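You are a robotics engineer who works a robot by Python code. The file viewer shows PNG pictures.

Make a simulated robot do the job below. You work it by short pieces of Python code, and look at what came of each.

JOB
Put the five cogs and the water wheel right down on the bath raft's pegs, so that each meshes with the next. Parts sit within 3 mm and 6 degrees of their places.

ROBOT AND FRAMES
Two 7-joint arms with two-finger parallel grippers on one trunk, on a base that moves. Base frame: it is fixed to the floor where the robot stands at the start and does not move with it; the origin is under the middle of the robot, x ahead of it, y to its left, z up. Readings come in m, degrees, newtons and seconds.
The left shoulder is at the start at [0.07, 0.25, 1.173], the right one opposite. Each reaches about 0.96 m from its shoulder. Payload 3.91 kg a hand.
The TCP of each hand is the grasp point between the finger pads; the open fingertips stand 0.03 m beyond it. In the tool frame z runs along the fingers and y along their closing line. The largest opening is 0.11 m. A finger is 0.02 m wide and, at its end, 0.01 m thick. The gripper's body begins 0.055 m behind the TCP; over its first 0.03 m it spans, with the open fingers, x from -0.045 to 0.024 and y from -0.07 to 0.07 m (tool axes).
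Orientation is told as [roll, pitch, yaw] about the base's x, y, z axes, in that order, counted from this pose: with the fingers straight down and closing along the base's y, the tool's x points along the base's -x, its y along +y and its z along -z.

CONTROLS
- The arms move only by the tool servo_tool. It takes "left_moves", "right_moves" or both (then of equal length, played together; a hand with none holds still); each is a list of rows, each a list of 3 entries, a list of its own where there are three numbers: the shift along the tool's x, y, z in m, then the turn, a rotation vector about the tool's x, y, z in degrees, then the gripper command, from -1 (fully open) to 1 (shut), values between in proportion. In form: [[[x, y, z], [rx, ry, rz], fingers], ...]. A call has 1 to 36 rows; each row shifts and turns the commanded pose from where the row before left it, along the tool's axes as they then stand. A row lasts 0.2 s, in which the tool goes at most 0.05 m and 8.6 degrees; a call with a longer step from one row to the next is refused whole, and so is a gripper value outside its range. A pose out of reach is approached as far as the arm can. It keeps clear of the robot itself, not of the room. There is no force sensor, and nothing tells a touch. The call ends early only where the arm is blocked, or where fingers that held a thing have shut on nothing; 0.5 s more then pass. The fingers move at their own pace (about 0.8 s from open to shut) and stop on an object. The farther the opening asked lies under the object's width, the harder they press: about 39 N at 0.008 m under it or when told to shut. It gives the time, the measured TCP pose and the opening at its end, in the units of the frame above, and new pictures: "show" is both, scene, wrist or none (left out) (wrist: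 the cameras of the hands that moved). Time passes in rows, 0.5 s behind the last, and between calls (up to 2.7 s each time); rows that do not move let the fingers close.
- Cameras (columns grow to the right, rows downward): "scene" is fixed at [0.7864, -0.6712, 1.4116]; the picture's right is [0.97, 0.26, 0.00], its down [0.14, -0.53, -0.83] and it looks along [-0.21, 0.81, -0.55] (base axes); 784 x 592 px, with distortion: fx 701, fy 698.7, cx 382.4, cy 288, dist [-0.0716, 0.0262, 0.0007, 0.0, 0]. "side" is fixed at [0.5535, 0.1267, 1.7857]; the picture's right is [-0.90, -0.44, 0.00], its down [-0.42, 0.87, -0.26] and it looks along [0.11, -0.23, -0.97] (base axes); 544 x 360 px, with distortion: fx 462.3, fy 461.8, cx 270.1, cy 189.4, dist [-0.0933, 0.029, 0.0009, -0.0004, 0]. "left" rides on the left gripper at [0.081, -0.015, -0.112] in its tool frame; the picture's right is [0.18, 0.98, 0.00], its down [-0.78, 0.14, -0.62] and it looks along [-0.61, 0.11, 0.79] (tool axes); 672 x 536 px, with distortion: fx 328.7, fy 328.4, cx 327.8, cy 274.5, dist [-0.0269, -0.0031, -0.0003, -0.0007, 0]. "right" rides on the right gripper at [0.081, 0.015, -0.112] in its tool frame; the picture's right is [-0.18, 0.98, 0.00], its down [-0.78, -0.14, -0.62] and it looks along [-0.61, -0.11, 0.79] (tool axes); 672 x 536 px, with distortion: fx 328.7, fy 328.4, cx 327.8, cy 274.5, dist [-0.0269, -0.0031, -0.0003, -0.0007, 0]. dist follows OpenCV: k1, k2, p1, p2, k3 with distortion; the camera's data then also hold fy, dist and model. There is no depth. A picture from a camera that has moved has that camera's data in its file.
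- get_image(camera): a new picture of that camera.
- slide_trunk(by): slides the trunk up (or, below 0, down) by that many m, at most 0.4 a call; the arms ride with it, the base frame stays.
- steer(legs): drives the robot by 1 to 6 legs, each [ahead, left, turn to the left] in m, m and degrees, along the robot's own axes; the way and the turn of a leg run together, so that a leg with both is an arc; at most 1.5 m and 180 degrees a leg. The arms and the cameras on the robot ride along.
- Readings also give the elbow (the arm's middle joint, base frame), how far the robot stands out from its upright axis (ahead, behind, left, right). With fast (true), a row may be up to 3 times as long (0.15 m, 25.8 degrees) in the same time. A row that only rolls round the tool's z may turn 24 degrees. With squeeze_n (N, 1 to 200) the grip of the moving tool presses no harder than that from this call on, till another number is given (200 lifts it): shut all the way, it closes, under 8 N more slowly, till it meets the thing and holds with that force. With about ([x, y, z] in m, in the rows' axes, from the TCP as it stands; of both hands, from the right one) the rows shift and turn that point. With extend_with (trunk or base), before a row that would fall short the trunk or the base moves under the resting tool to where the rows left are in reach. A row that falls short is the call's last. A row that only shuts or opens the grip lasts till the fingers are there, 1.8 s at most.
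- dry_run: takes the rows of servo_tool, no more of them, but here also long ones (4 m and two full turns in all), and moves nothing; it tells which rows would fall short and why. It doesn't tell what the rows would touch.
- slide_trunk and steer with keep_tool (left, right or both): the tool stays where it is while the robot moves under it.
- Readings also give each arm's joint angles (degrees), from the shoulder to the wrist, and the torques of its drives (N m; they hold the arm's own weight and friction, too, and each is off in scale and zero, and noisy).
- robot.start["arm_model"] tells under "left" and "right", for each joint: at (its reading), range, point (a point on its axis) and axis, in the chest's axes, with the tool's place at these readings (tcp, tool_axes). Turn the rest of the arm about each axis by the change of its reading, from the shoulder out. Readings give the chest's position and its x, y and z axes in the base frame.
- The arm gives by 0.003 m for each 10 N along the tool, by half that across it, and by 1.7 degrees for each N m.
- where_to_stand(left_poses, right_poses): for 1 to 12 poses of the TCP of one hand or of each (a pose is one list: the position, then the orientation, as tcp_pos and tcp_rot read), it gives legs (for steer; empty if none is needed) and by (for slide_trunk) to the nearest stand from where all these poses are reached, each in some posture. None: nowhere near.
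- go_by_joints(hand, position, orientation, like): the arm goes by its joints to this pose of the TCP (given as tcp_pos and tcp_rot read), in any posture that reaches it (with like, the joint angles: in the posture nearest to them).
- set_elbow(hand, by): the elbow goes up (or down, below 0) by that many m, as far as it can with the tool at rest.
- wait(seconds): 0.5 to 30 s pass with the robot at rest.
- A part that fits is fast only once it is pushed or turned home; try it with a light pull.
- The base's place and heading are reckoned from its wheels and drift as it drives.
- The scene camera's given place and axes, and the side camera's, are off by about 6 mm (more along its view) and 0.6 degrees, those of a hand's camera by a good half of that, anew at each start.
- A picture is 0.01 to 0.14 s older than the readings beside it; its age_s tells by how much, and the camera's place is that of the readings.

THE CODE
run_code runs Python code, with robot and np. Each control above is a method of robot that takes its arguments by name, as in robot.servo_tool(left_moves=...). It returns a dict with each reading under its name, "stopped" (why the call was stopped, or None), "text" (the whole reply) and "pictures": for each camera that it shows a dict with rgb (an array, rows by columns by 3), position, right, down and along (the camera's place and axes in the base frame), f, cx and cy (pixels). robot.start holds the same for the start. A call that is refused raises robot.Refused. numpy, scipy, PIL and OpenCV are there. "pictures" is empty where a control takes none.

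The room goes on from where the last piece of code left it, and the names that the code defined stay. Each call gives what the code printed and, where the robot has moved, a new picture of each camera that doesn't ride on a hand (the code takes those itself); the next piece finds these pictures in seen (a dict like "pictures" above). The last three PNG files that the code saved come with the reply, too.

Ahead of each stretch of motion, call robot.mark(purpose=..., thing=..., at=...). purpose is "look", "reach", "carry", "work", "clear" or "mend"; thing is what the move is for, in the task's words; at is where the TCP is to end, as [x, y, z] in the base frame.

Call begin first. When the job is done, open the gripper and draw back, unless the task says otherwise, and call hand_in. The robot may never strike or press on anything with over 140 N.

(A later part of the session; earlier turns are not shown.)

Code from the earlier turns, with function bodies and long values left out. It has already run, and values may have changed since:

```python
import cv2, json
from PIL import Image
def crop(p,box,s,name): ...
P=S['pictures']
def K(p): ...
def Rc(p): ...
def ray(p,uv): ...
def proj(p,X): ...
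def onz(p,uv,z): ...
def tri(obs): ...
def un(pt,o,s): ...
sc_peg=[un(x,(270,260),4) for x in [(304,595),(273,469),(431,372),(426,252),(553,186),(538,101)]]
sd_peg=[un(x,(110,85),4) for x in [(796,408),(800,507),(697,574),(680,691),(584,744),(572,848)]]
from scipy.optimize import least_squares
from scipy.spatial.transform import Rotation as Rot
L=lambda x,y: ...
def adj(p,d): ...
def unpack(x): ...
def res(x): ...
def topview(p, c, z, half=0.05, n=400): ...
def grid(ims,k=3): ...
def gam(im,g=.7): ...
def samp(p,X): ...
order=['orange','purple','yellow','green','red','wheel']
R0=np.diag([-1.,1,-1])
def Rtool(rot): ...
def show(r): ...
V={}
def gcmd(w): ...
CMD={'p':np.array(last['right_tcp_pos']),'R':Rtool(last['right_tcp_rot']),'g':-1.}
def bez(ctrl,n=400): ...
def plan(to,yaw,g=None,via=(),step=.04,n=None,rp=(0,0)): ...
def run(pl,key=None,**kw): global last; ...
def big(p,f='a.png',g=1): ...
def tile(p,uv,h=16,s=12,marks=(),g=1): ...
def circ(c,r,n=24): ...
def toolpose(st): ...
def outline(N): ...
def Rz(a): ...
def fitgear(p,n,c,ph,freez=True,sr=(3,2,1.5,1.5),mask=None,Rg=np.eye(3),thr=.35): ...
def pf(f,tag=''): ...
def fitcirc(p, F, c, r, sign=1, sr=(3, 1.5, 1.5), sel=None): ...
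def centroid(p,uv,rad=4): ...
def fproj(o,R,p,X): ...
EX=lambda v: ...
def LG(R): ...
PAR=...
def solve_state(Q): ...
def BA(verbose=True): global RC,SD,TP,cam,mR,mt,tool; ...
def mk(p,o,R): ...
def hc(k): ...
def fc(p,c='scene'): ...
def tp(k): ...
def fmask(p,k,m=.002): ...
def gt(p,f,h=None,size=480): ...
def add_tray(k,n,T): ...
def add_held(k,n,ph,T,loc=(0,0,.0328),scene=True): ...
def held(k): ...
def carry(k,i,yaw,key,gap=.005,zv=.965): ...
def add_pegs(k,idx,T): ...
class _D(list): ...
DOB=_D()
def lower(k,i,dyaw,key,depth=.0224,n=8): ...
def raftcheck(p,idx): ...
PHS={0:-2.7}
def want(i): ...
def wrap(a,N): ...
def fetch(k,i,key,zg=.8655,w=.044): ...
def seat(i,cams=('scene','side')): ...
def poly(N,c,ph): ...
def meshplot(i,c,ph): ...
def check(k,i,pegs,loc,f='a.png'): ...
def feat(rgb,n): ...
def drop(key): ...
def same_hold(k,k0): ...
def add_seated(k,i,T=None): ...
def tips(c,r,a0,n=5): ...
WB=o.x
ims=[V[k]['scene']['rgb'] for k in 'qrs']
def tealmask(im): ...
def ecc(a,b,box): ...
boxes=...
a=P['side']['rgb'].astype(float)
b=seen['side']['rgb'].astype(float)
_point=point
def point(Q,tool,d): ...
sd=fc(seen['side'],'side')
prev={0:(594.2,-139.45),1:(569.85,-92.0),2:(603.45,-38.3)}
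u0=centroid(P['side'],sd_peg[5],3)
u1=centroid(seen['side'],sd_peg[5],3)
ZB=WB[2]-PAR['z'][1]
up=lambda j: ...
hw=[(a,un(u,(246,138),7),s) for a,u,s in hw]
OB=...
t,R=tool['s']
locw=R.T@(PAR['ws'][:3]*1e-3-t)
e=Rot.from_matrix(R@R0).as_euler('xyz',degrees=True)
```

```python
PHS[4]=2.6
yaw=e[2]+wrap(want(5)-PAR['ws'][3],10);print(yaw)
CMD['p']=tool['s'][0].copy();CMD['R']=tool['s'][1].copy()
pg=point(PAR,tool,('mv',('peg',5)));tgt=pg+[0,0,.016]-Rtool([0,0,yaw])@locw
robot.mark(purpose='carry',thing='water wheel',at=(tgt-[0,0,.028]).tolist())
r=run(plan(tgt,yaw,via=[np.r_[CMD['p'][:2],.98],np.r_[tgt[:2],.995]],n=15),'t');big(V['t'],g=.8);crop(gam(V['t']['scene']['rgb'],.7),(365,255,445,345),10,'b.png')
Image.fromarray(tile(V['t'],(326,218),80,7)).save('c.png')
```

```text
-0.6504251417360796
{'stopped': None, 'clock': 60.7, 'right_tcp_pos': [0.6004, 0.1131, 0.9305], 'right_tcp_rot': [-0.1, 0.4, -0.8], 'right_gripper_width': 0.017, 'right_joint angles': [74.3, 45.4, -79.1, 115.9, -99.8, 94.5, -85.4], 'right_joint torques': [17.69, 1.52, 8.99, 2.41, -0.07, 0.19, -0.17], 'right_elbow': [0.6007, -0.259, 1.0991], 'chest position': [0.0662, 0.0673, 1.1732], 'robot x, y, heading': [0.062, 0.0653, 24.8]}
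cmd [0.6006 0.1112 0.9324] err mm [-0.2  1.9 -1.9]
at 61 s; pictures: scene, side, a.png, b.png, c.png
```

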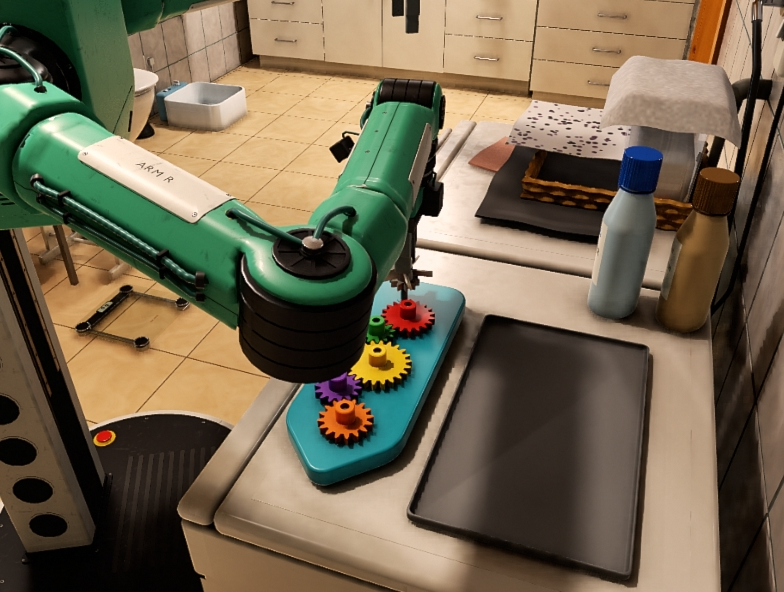

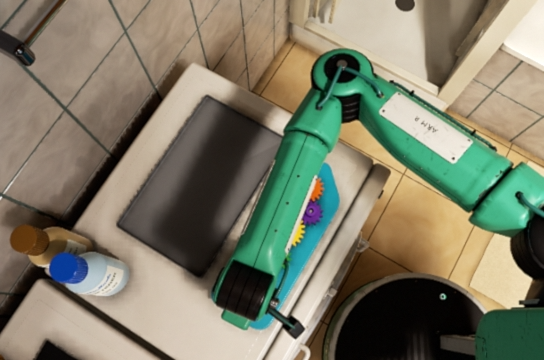

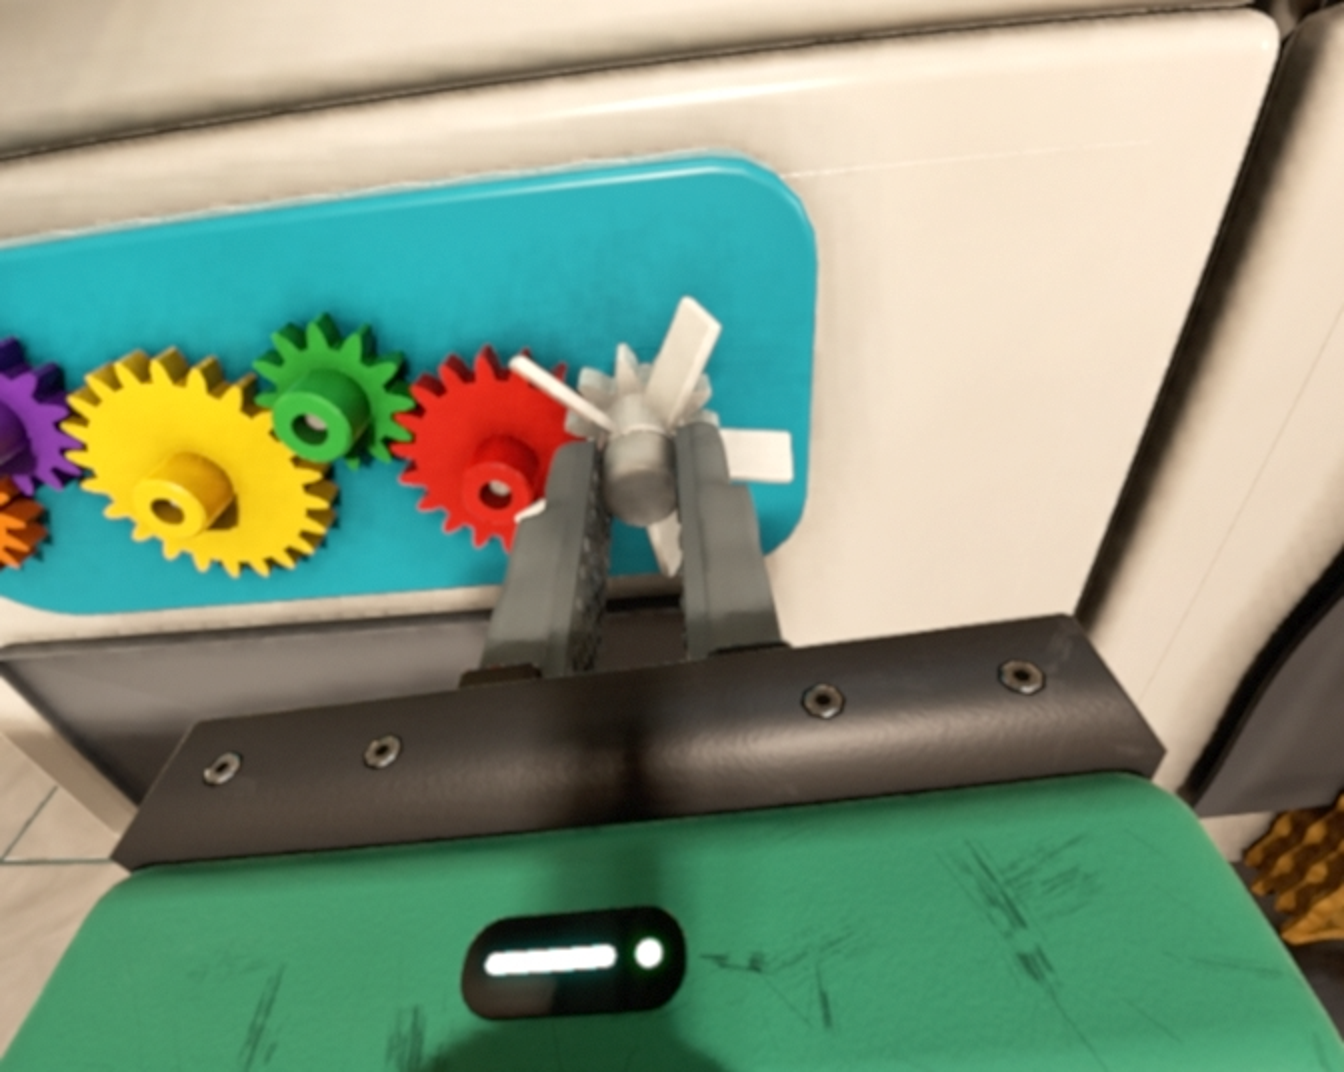

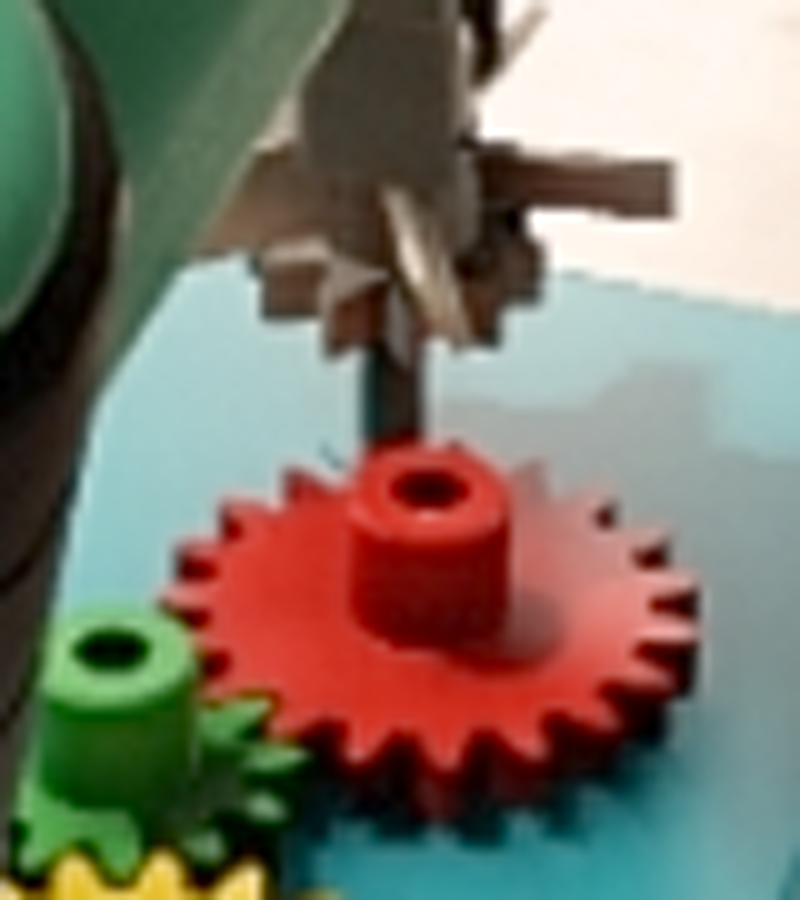

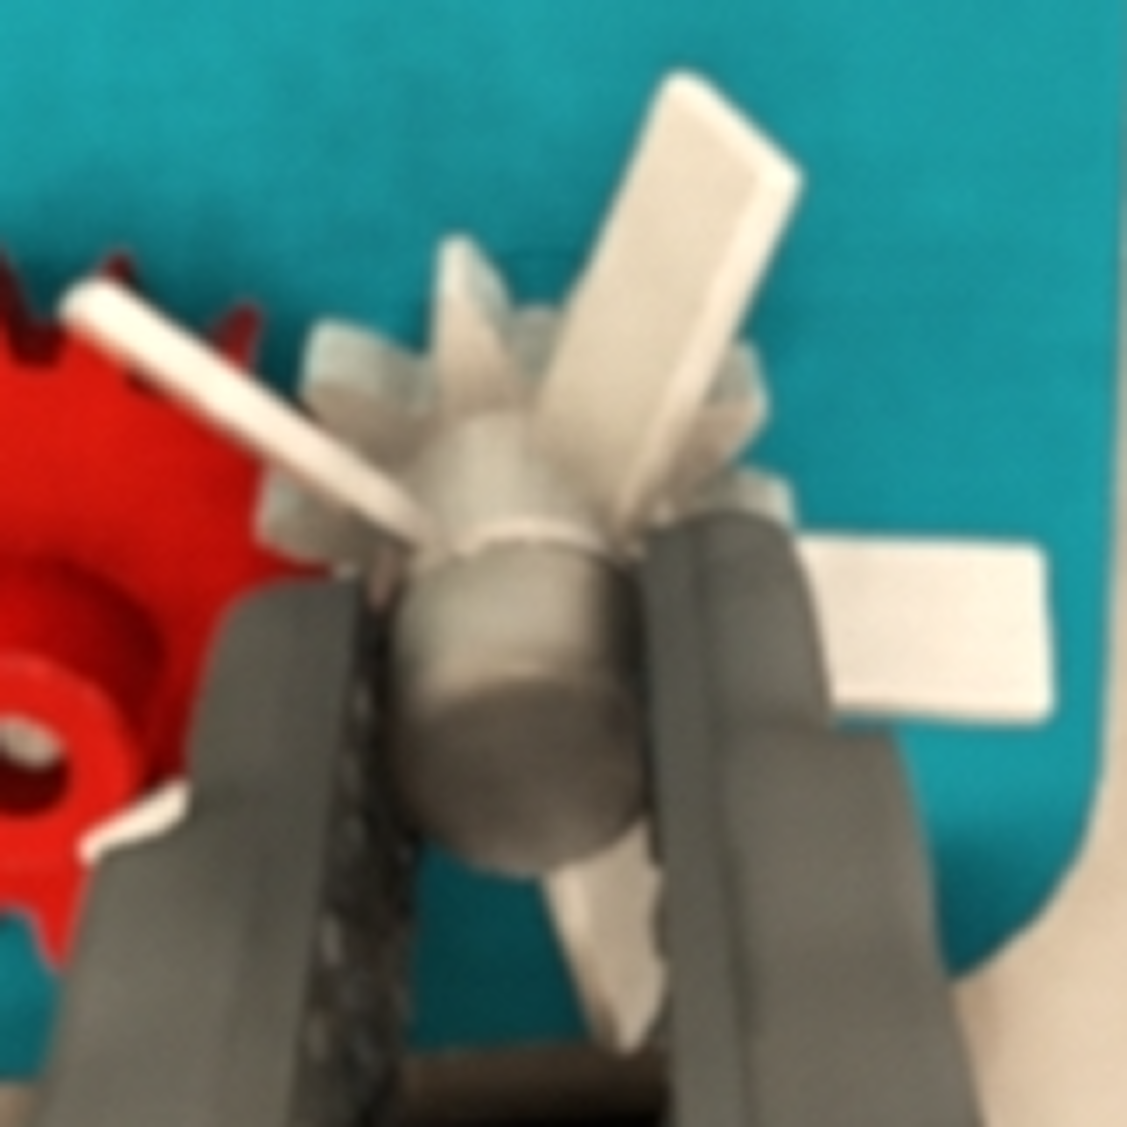

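```python
T=[];PAR['tt']=np.zeros(6)
def add_mv(k,T,ids=(1,2,4)):
    for i in ids:
        key='s%d'%i;PAR.setdefault(key,(point(PAR,tool,('peg',i))-[0,0,.0116])*1e3);p=hc(k);m=fmask(p,k)+[cv2.convexHull(np.float32([[252,178],[262,173],[320,165],[320,225],[280,222]]))]
        f=fitgear(p,order[i],point(PAR,tool,('mv',('free',key,0))),PHS[i],True,(3.5,2,1.5,1.5),m);pf(f,order[i]);OB.append((k,('mv',('free',key,0)),f['uv'],.3));T.append(gt(p,f))
    for i in(2,3,4):
        h=fitcirc(p,feat(p['rgb'],order[i]),point(PAR,tool,('mv',('free','s%d'%i,1))),.0048,-1,sr=(4,2,1.5));OB.append((k,('mv',('free','s%d'%i,1)),h['uv'],.3));print('hole',i,round(h['r'],2),round(h['rms'],2))
PAR['s3']=(point(PAR,tool,('peg',3))-[0,0,.0116])*1e3
for k in 'qr':
    p=hc(k)
    for i in(2,3):
        h=fitcirc(p,feat(p['rgb'],order[i]),point(PAR,tool,('free','s%d'%i,1)),.0048,-1,sr=(3,2,1.5));OB.append((k,('free','s%d'%i,1),h['uv'],.3))
s=fc(V['q']['scene']);h=fitcirc(s,s['rgb'][...,1].astype(float),point(PAR,tool,('free','s3',1)),.0046,-1,sr=(1.5,1.2));OB.append(('scene',('free','s3',1),h['uv'],.25))
add_mv('t',T)
s=fc(V['t']['scene']);f=fitgear(s,'red',point(PAR,tool,('mv',('free','s4',0))),PHS[4],False,(1.5,1.2,1,1));pf(f,'scene red');OB.append(('scene',('mv',('free','s4',0)),f['uv'],.25))
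f=fitgear(s,'orange',point(PAR,tool,('mv',('free','s0',0))),PHS[0],False,(1.5,1.2,1,1));pf(f,'scene orange');OB.append(('scene',('mv',('free','s0',0)),f['uv'],.2))
def add_wheel(k):
    t,R=tp(k);PAR['w'+k]=np.r_[(t+R@locw)*1e3,4.6]
    OB.extend([(k,('w','w'+k,*a),u,s_) for a,u,s_ in hw]);list.append(DOB,(k,('w','w'+k,0,0,0),np.linalg.norm(PAR['ws'][:3]*1e-3-cam['s'][0])-.0003,.0003))
def wheelinfo(k):
    t,R=tool[k];c=PAR['w'+k][:3]*1e-3;e=Rot.from_matrix(R@R0).as_euler('xyz',degrees=True);pg=point(PAR,tool,('mv',('peg',5)))
    print('raft',PAR['raft'].round(2),'wheel-peg',((c-pg)*1e3).round(2),'in tool',(R.T@(c-t)*1e3).round(2),e.round(2),'dyaw',wrap(want(5)-PAR['w'+k][3],10));return c,e,pg
add_wheel('t');BA(False);c,e,pg=wheelinfo('t')
for i in range(5): print(i,(PAR['s%d'%i]-point(PAR,tool,('peg',i))*1e3).round(2))
# stern edge as a check
for k in 'bnoqrt':
    p=hc(k);o_=point(PAR,tool,('mv',('peg',5)) if k=='t' else ('peg',5));out=[]
    for dx in(-.03,-.015):
        ys=np.arange(.035,.07,.0001);v=samp(p,np.c_[np.full(len(ys),o_[0]+dx),o_[1]+ys,np.full(len(ys),.843)])[:,0];out.append(round(ys[np.argmax(v>(v[0]+v[-1])/2)]*1e3,1))
    print(k,out)
s=fc(V['t']['scene']);A=np.c_[poly(10,c,PAR['wt'][3]),np.full(100,c[2]-.01)];T.append(gt(s,dict(uv=proj(s,c),pts=np.vstack([proj(s,A),proj(s,tips(c+[0,0,ZB*1e-3],.03785,PAR['wt'][3]+211)),proj(s,circ(pg-[0,0,.012],.004,10))]))))
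T.append(meshplot(5,c,PAR['wt'][3]));Image.fromarray(grid(T)).save('a.png')
```

```text
purple [570.3 -96.4 851.6] ph 9.0 bias 0.44 n 58 rms 0.26
yellow [603.6 -40.5 852.8] ph -0.1 bias 0.55 n 212 rms 0.30
red [618.1  62.9 852.7] ph 2.7 bias 0.40 n 92 rms 0.32
hole 2 4.62 0.17
hole 3 4.84 0.61
hole 4 4.86 0.16
scene red [617.4  61.8 855.6] ph 2.5 bias 0.18 n 135 rms 0.11
scene orange [ 593.6 -141.7  855.8] ph -2.8 bias 0.18 n 141 rms 0.10
cost 132.6 n 477
raft [-0.11 -1.58 -0.15] wheel-peg [-0.15 -0.15 14.39] in tool [-0.32 -0.24 48.95] [-0.12  0.33 -0.76] dyaw 0.04129670659955309
0 [  0.13   0.19 -11.49]
1 [ -0.02   0.5  -11.46]
2 [  0.24  -0.25 -11.54]
3 [  0.48   0.05 -11.88]
4 [ -0.11  -0.52 -11.7 ]
b [np.float64(53.5), np.float64(53.2)]
n [np.float64(53.7), np.float64(53.3)]
o [np.float64(53.5), np.float64(53.2)]
q [np.float64(53.6), np.float64(53.2)]
r [np.float64(53.6), np.float64(53.4)]
t [np.float64(54.4), np.float64(54.0)]
at 61 s; pictures: a.png
```

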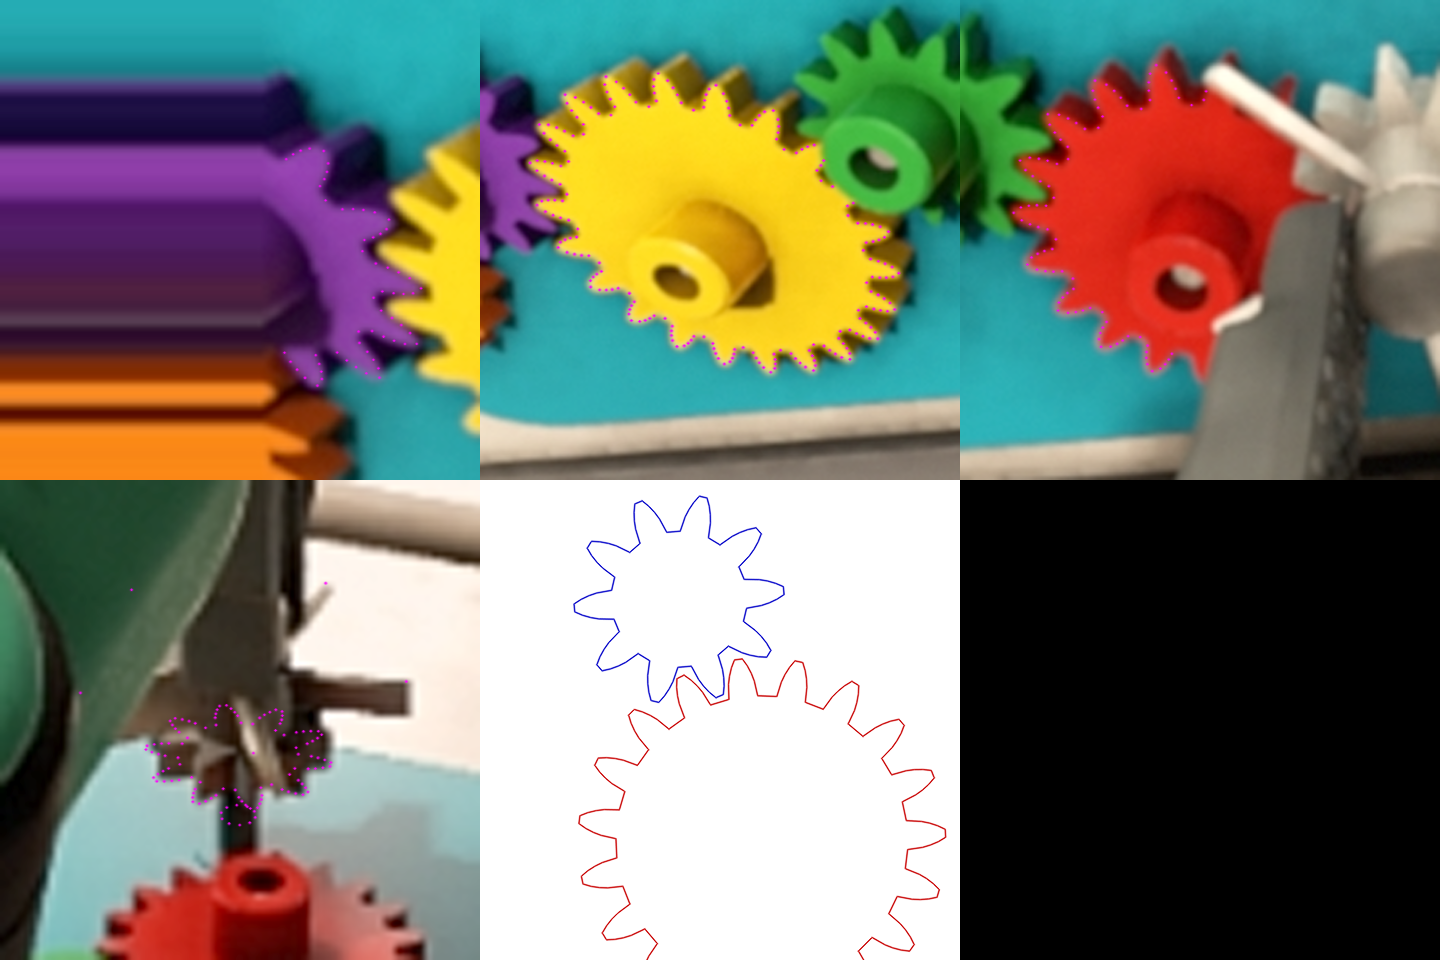

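```python
t,R=tool['t'];CMD['p']=t.copy();CMD['R']=R.copy();loc=R.T@(c-t)
tgt=pg+[-.0004,.0003,.010-.0219]-Rtool([0,0,e[2]])@loc;print(((tgt-t)*1e3).round(2))
mid=np.r_[tgt[:2],t[2]-.0035];r1,e1=plan(mid,e[2],n=2);d=e1['R'].T@(tgt-mid);w=np.array([.6,1,1,1,1,.5]);w/=w.sum();e1['p']=tgt
r=run((r1+[[(d*x).tolist(),[0,0,0],1] for x in w],e1),'u')
T=[];PAR['tu']=np.zeros(6);add_mv('u',T,(2,4));add_wheel('u');BA(False);c,e,pg=wheelinfo('u')
print('slip in hand',ecc(V['t']['rgb'],V['u']['rgb'],(330,142,368,185)),'bow',ecc(V['t']['scene']['rgb'],V['u']['scene']['rgb'],boxes['bow']))
big(V['u'],g=.8);crop(gam(V['u']['scene']['rgb'],.7),(365,255,445,345),10,'b.png')
```

```text
[ -0.53   0.35 -26.29]
{'stopped': None, 'clock': 62.6, 'right_tcp_pos': [0.6002, 0.1113, 0.9054], 'right_tcp_rot': [-0.1, -0.1, -0.8], 'right_gripper_width': 0.017, 'right_joint angles': [72.2, 45.2, -80.5, 115.4, -102.9, 92.4, -85.6], 'right_joint torques': [16.83, 1.26, 7.59, 2.68, -0.02, 0.07, -0.09], 'right_elbow': [0.599, -0.2603, 1.0875], 'chest position': [0.066, 0.0672, 1.1732], 'robot x, y, heading': [0.062, 0.0653, 24.8]}
cmd [0.6003 0.1115 0.9042] err mm [-0.1 -0.2  1.2]
yellow [603.3 -42.5 854.5] ph -0.0 bias 0.49 n 189 rms 0.34
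red [617.7  60.5 854.2] ph 2.6 bias 0.34 n 107 rms 0.30
hole 2 4.64 0.18
hole 3 4.86 0.48
hole 4 4.89 0.18
cost 142.1 n 508
raft [-0.11 -1.56 -0.18] wheel-peg [ -0.07   0.63 -11.14] in tool [-0.19 -0.24 48.98] [-0.1  -0.15 -0.75] dyaw 0.11198529789737677
slip in hand ([-0.07000000029802322, 0.2800000011920929], 0.988) bow ([0.09000000357627869, -0.019999999552965164], 1.0)
at 63 s; pictures: scene, side, a.png, b.png
```

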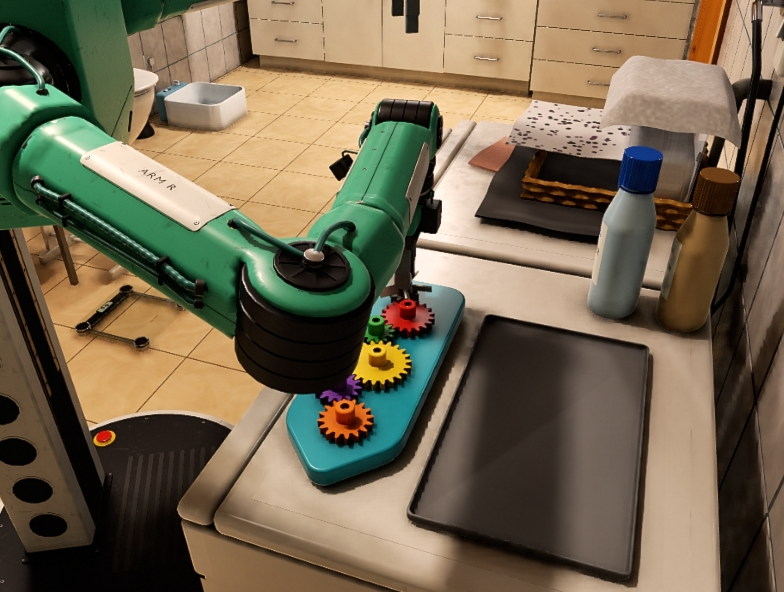

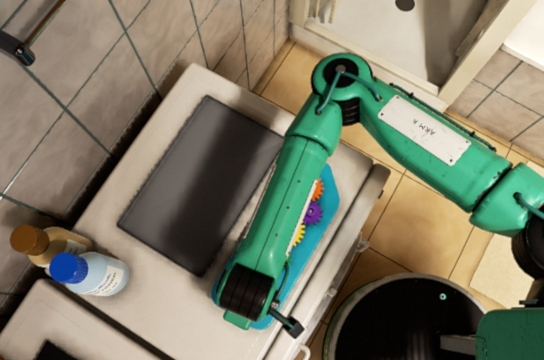

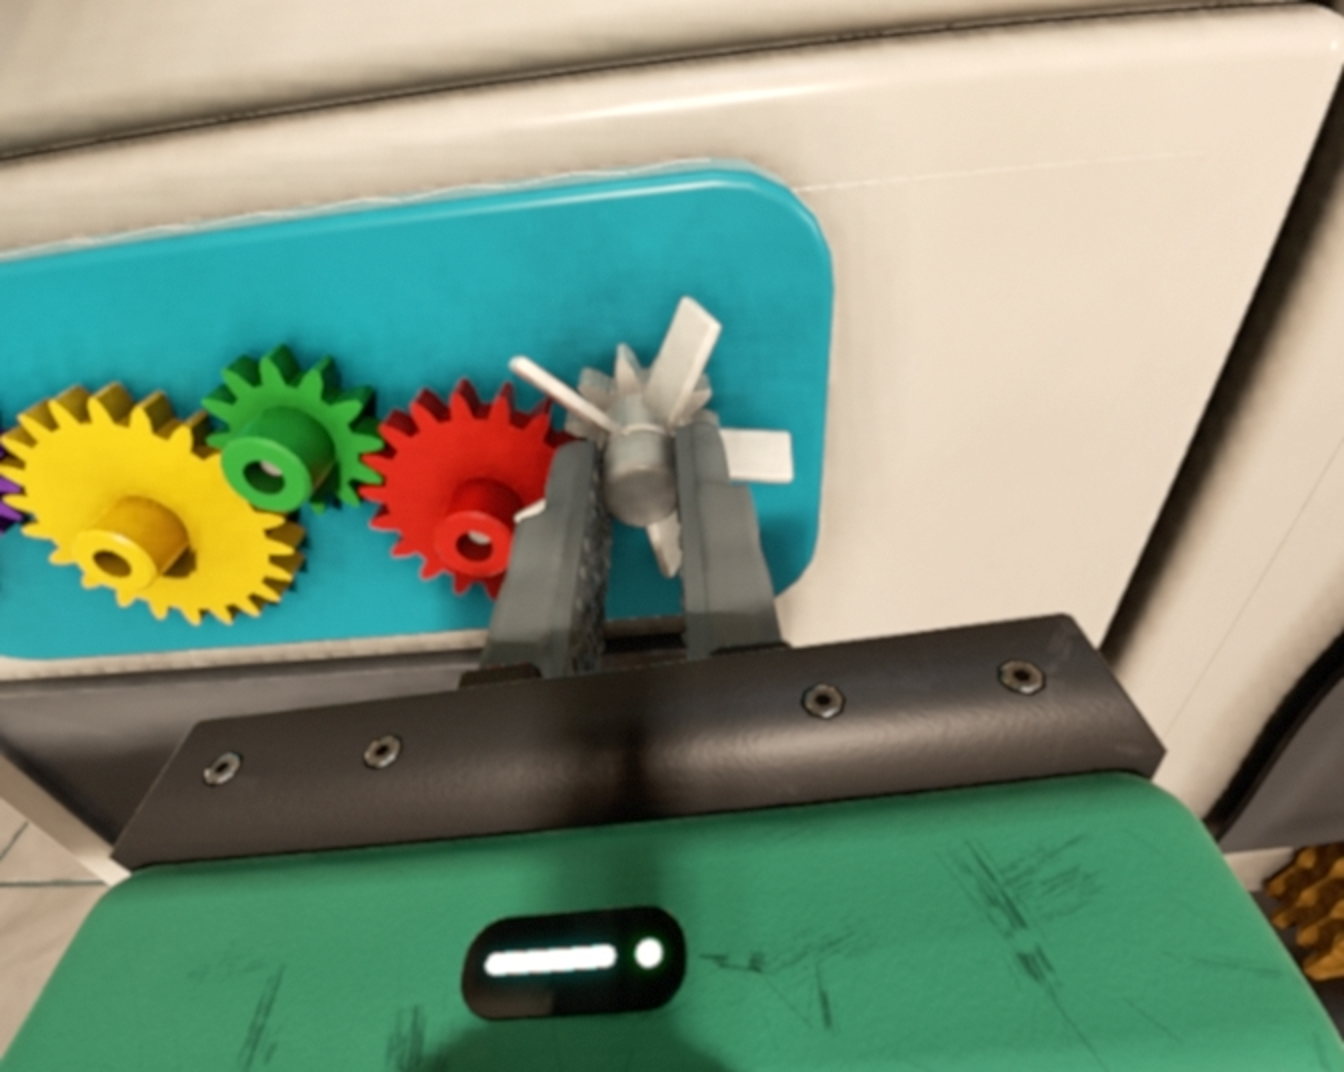

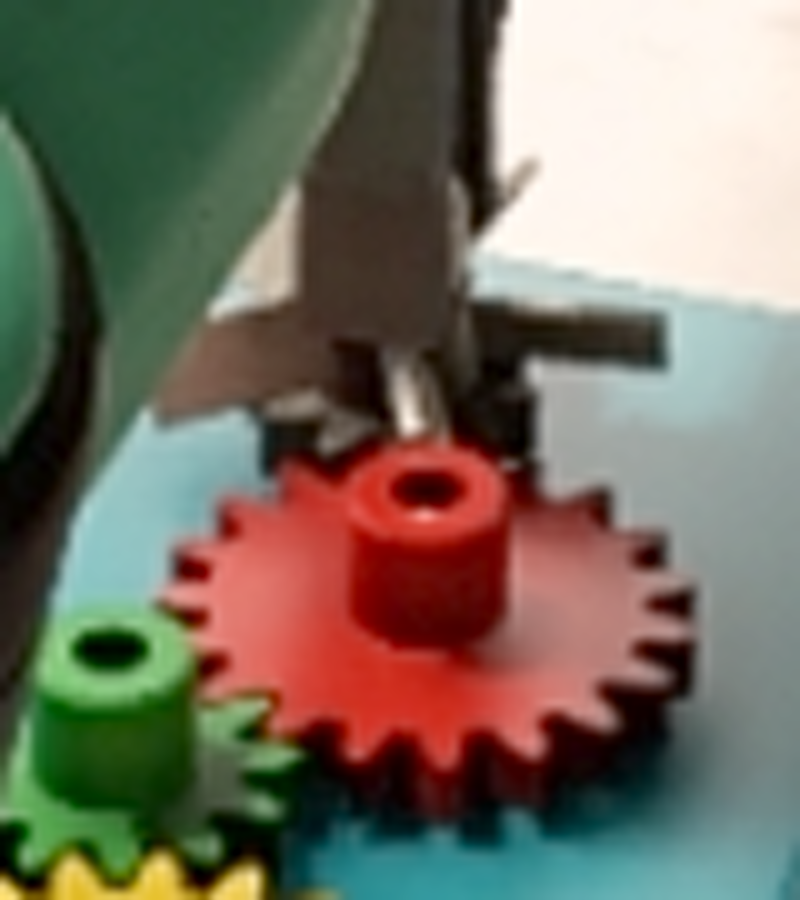

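```python
CMD['p']=tool['u'][0].copy();CMD['R']=tool['u'][1].copy();tgt=np.array([.625,.01,1.04])
robot.mark(purpose='clear',thing='water wheel',at=tgt.tolist())
CMD['g']=gcmd(.05);r0=[[[0,0,0],[0,0,0],CMD['g']]]
rows,end=plan(tgt,0,-1,via=[CMD['p']+[0,0,.07],CMD['p']+[0,0,.125]],n=10)
r=run((r0+rows,end),'v');big(V['v'],g=.9)
p=hc('v');u=np.round(proj(p,pg)).astype(int);print(u);Image.fromarray(tile(p,u,60,9)).save('b.png');crop(gam(V['v']['scene']['rgb'],.8),(300,255,455,455),6,'c.png')
```

```text
{'stopped': None, 'clock': 65.6, 'right_tcp_pos': [0.6254, 0.0094, 1.0392], 'right_tcp_rot': [0.4, 0.0, 0.0], 'right_gripper_width': 0.1097, 'right_joint angles': [81.9, 60.3, -71.0, 120.4, -87.6, 101.9, -95.7], 'right_joint torques': [15.69, 0.78, 8.15, 0.17, -0.12, 0.28, -0.09], 'right_elbow': [0.5647, -0.351, 1.1519], 'chest position': [0.0651, 0.0668, 1.1752], 'robot x, y, heading': [0.062, 0.0653, 24.8]}
cmd [0.625 0.01  1.04 ] err mm [ 0.4 -0.6 -0.8]
[447  89]
at 66 s; pictures: scene, side, a.png, b.png, c.png
```

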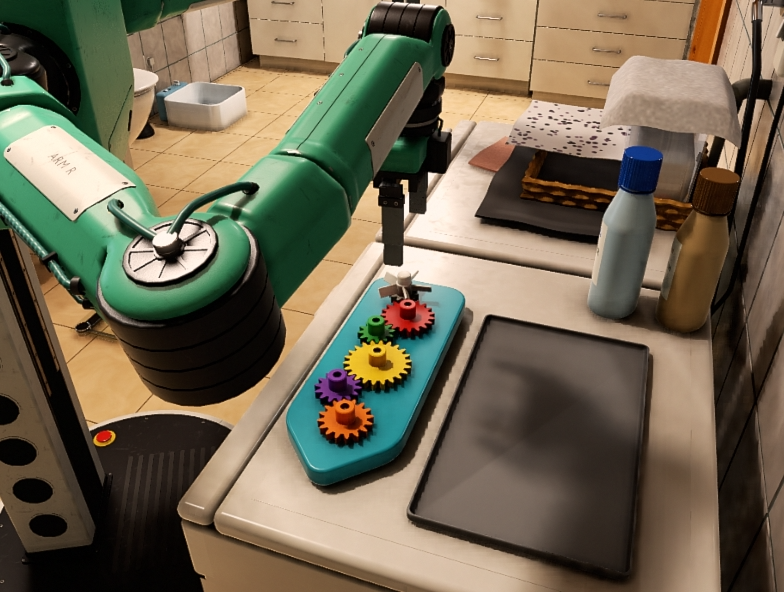

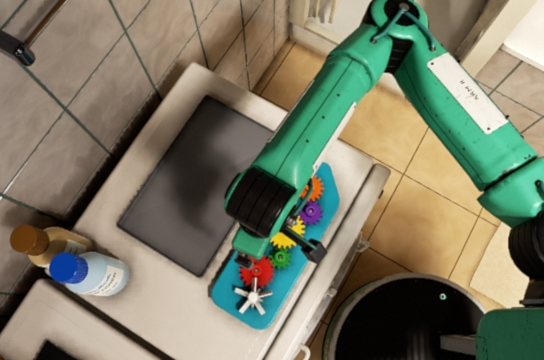

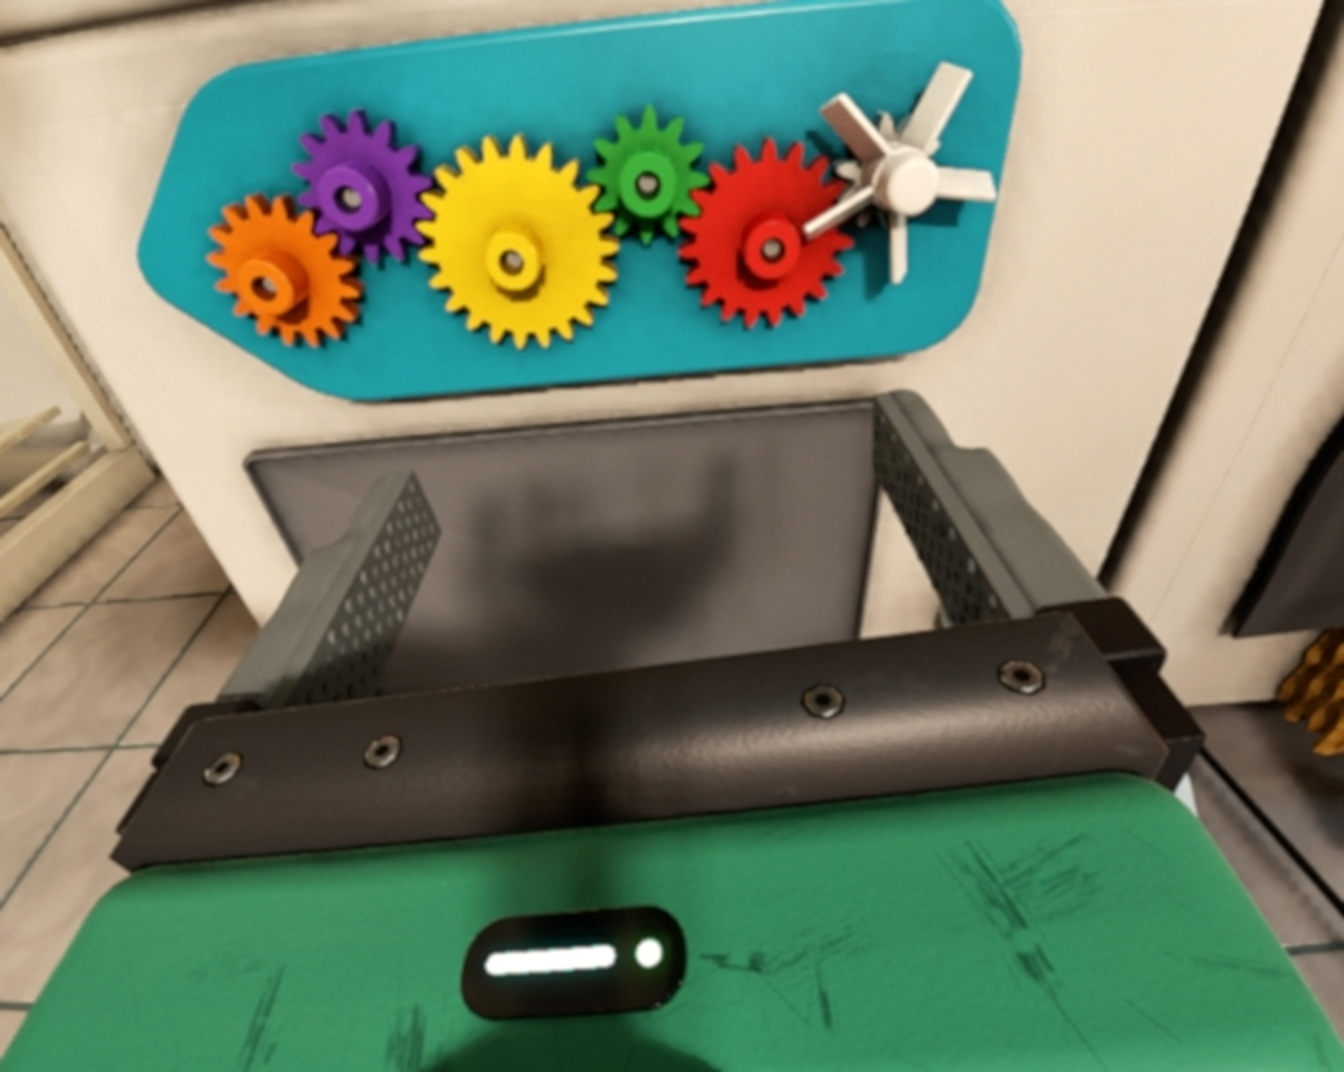

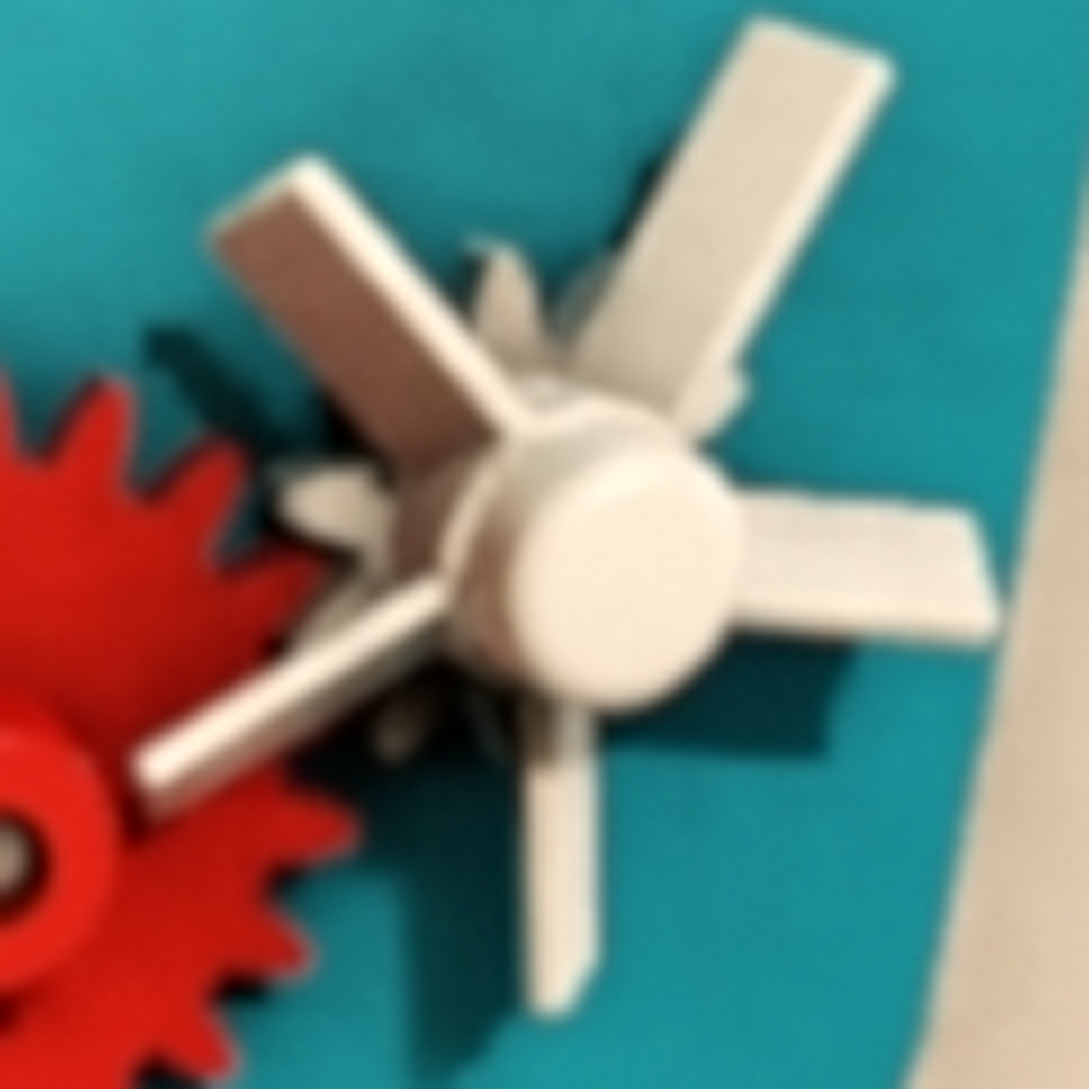

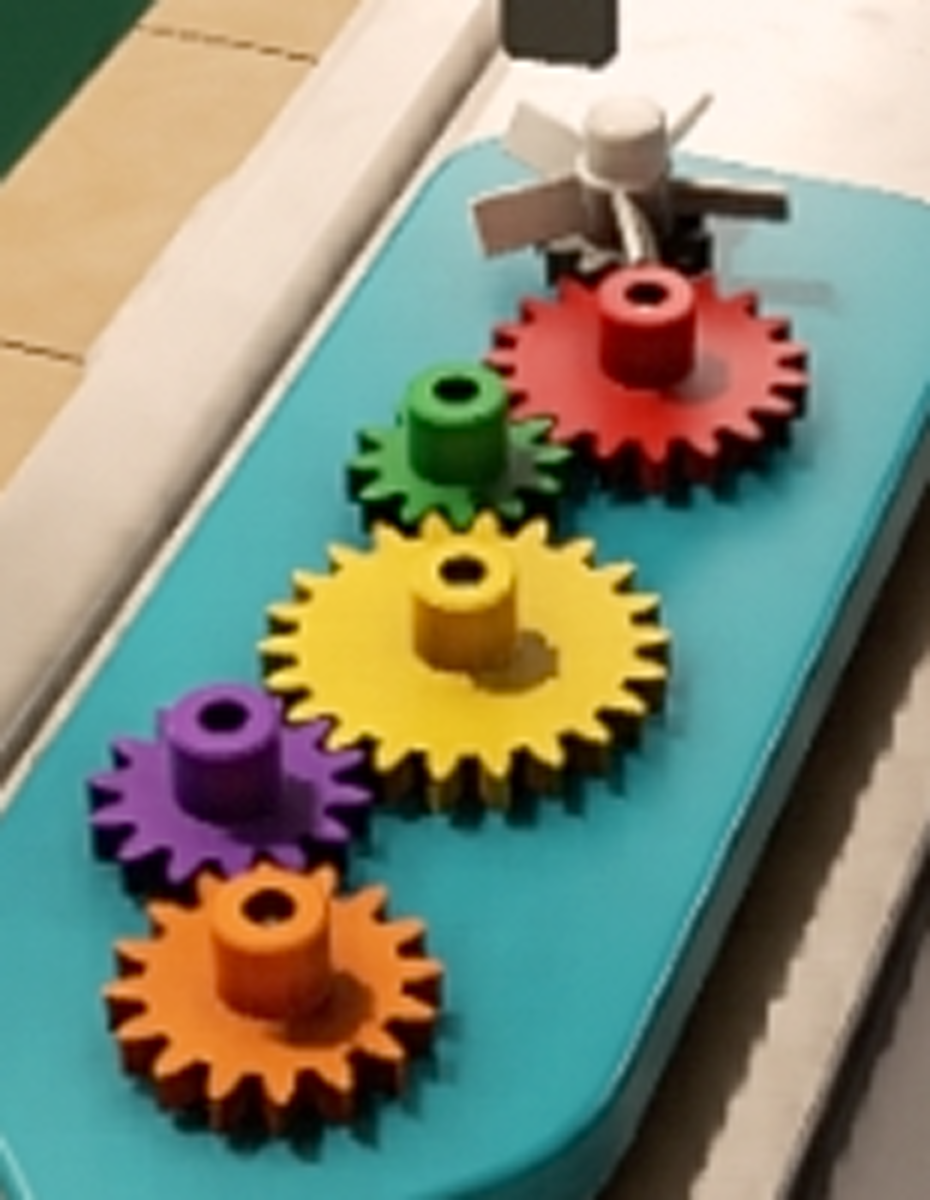

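```python
PAR['tv']=np.zeros(6);p=hc('v');s=fc(V['v']['scene']);H={}
for i in range(5):
    X=point(PAR,tool,('mv',('free','s%d'%i,1)))
    a=fitcirc(p,feat(p['rgb'],order[i]),X,.0048,-1,sr=(4,2,1.5));b=fitcirc(s,s['rgb'].max(2).astype(float),X,.0046,-1,sr=(1.5,1.2));H[i]=(a['uv'],b['uv'])
    OB.append(('v',('mv',('free','s%d'%i,1)),a['uv'],.3))
BA(False);p=hc('v');s=fc(V['v']['scene'])
for i in range(5):
    X,rr=tri([(p,H[i][0]),(s,H[i][1])]);print(order[i],'hub top - peg top',((X-point(PAR,tool,('mv',('peg',i))))*1e3).round(1))
hu=np.array([un(u,(387,29),9) for u in[(308,168),(885,68),(996,632),(551,1010),(146,772)]]);su=np.array([un(u,(300,255),6) for u in[(472,203),(523,99),(708,95),(787,194)]])
def f(x):
    Q=tips([0,0,0],.03785,x[3])@EX([x[4],x[5],0]).T+x[:3]*1e-3;return np.r_[(proj(p,Q)-hu).ravel(),(proj(s,Q[:4])-su).ravel()]
o=least_squares(f,[601,111,872,215,0,0]);print('wheel pinion face - peg top',(o.x[:3]-[0,0,ZB]-point(PAR,tool,('mv',('peg',5)))*1e3).round(1),'tilt',o.x[4:].round(1),abs(o.fun).max().round(1))
```

```text
cost 146.4 n 524
orange hub top - peg top [ 0.1 -0.1  6.6]
purple hub top - peg top [0.1 0.3 6.5]
yellow hub top - peg top [ 0.  -0.2  6.5]
green hub top - peg top [0.1 0.1 6.4]
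red hub top - peg top [-0.2 -0.6  6.5]
wheel pinion face - peg top [  0.2   1.1 -12.3] tilt [0.1 0.2] 0.7
at 66 s; pictures: none, as the robot has not moved
```

Request:
hand_in()

```text
Handed in.
```

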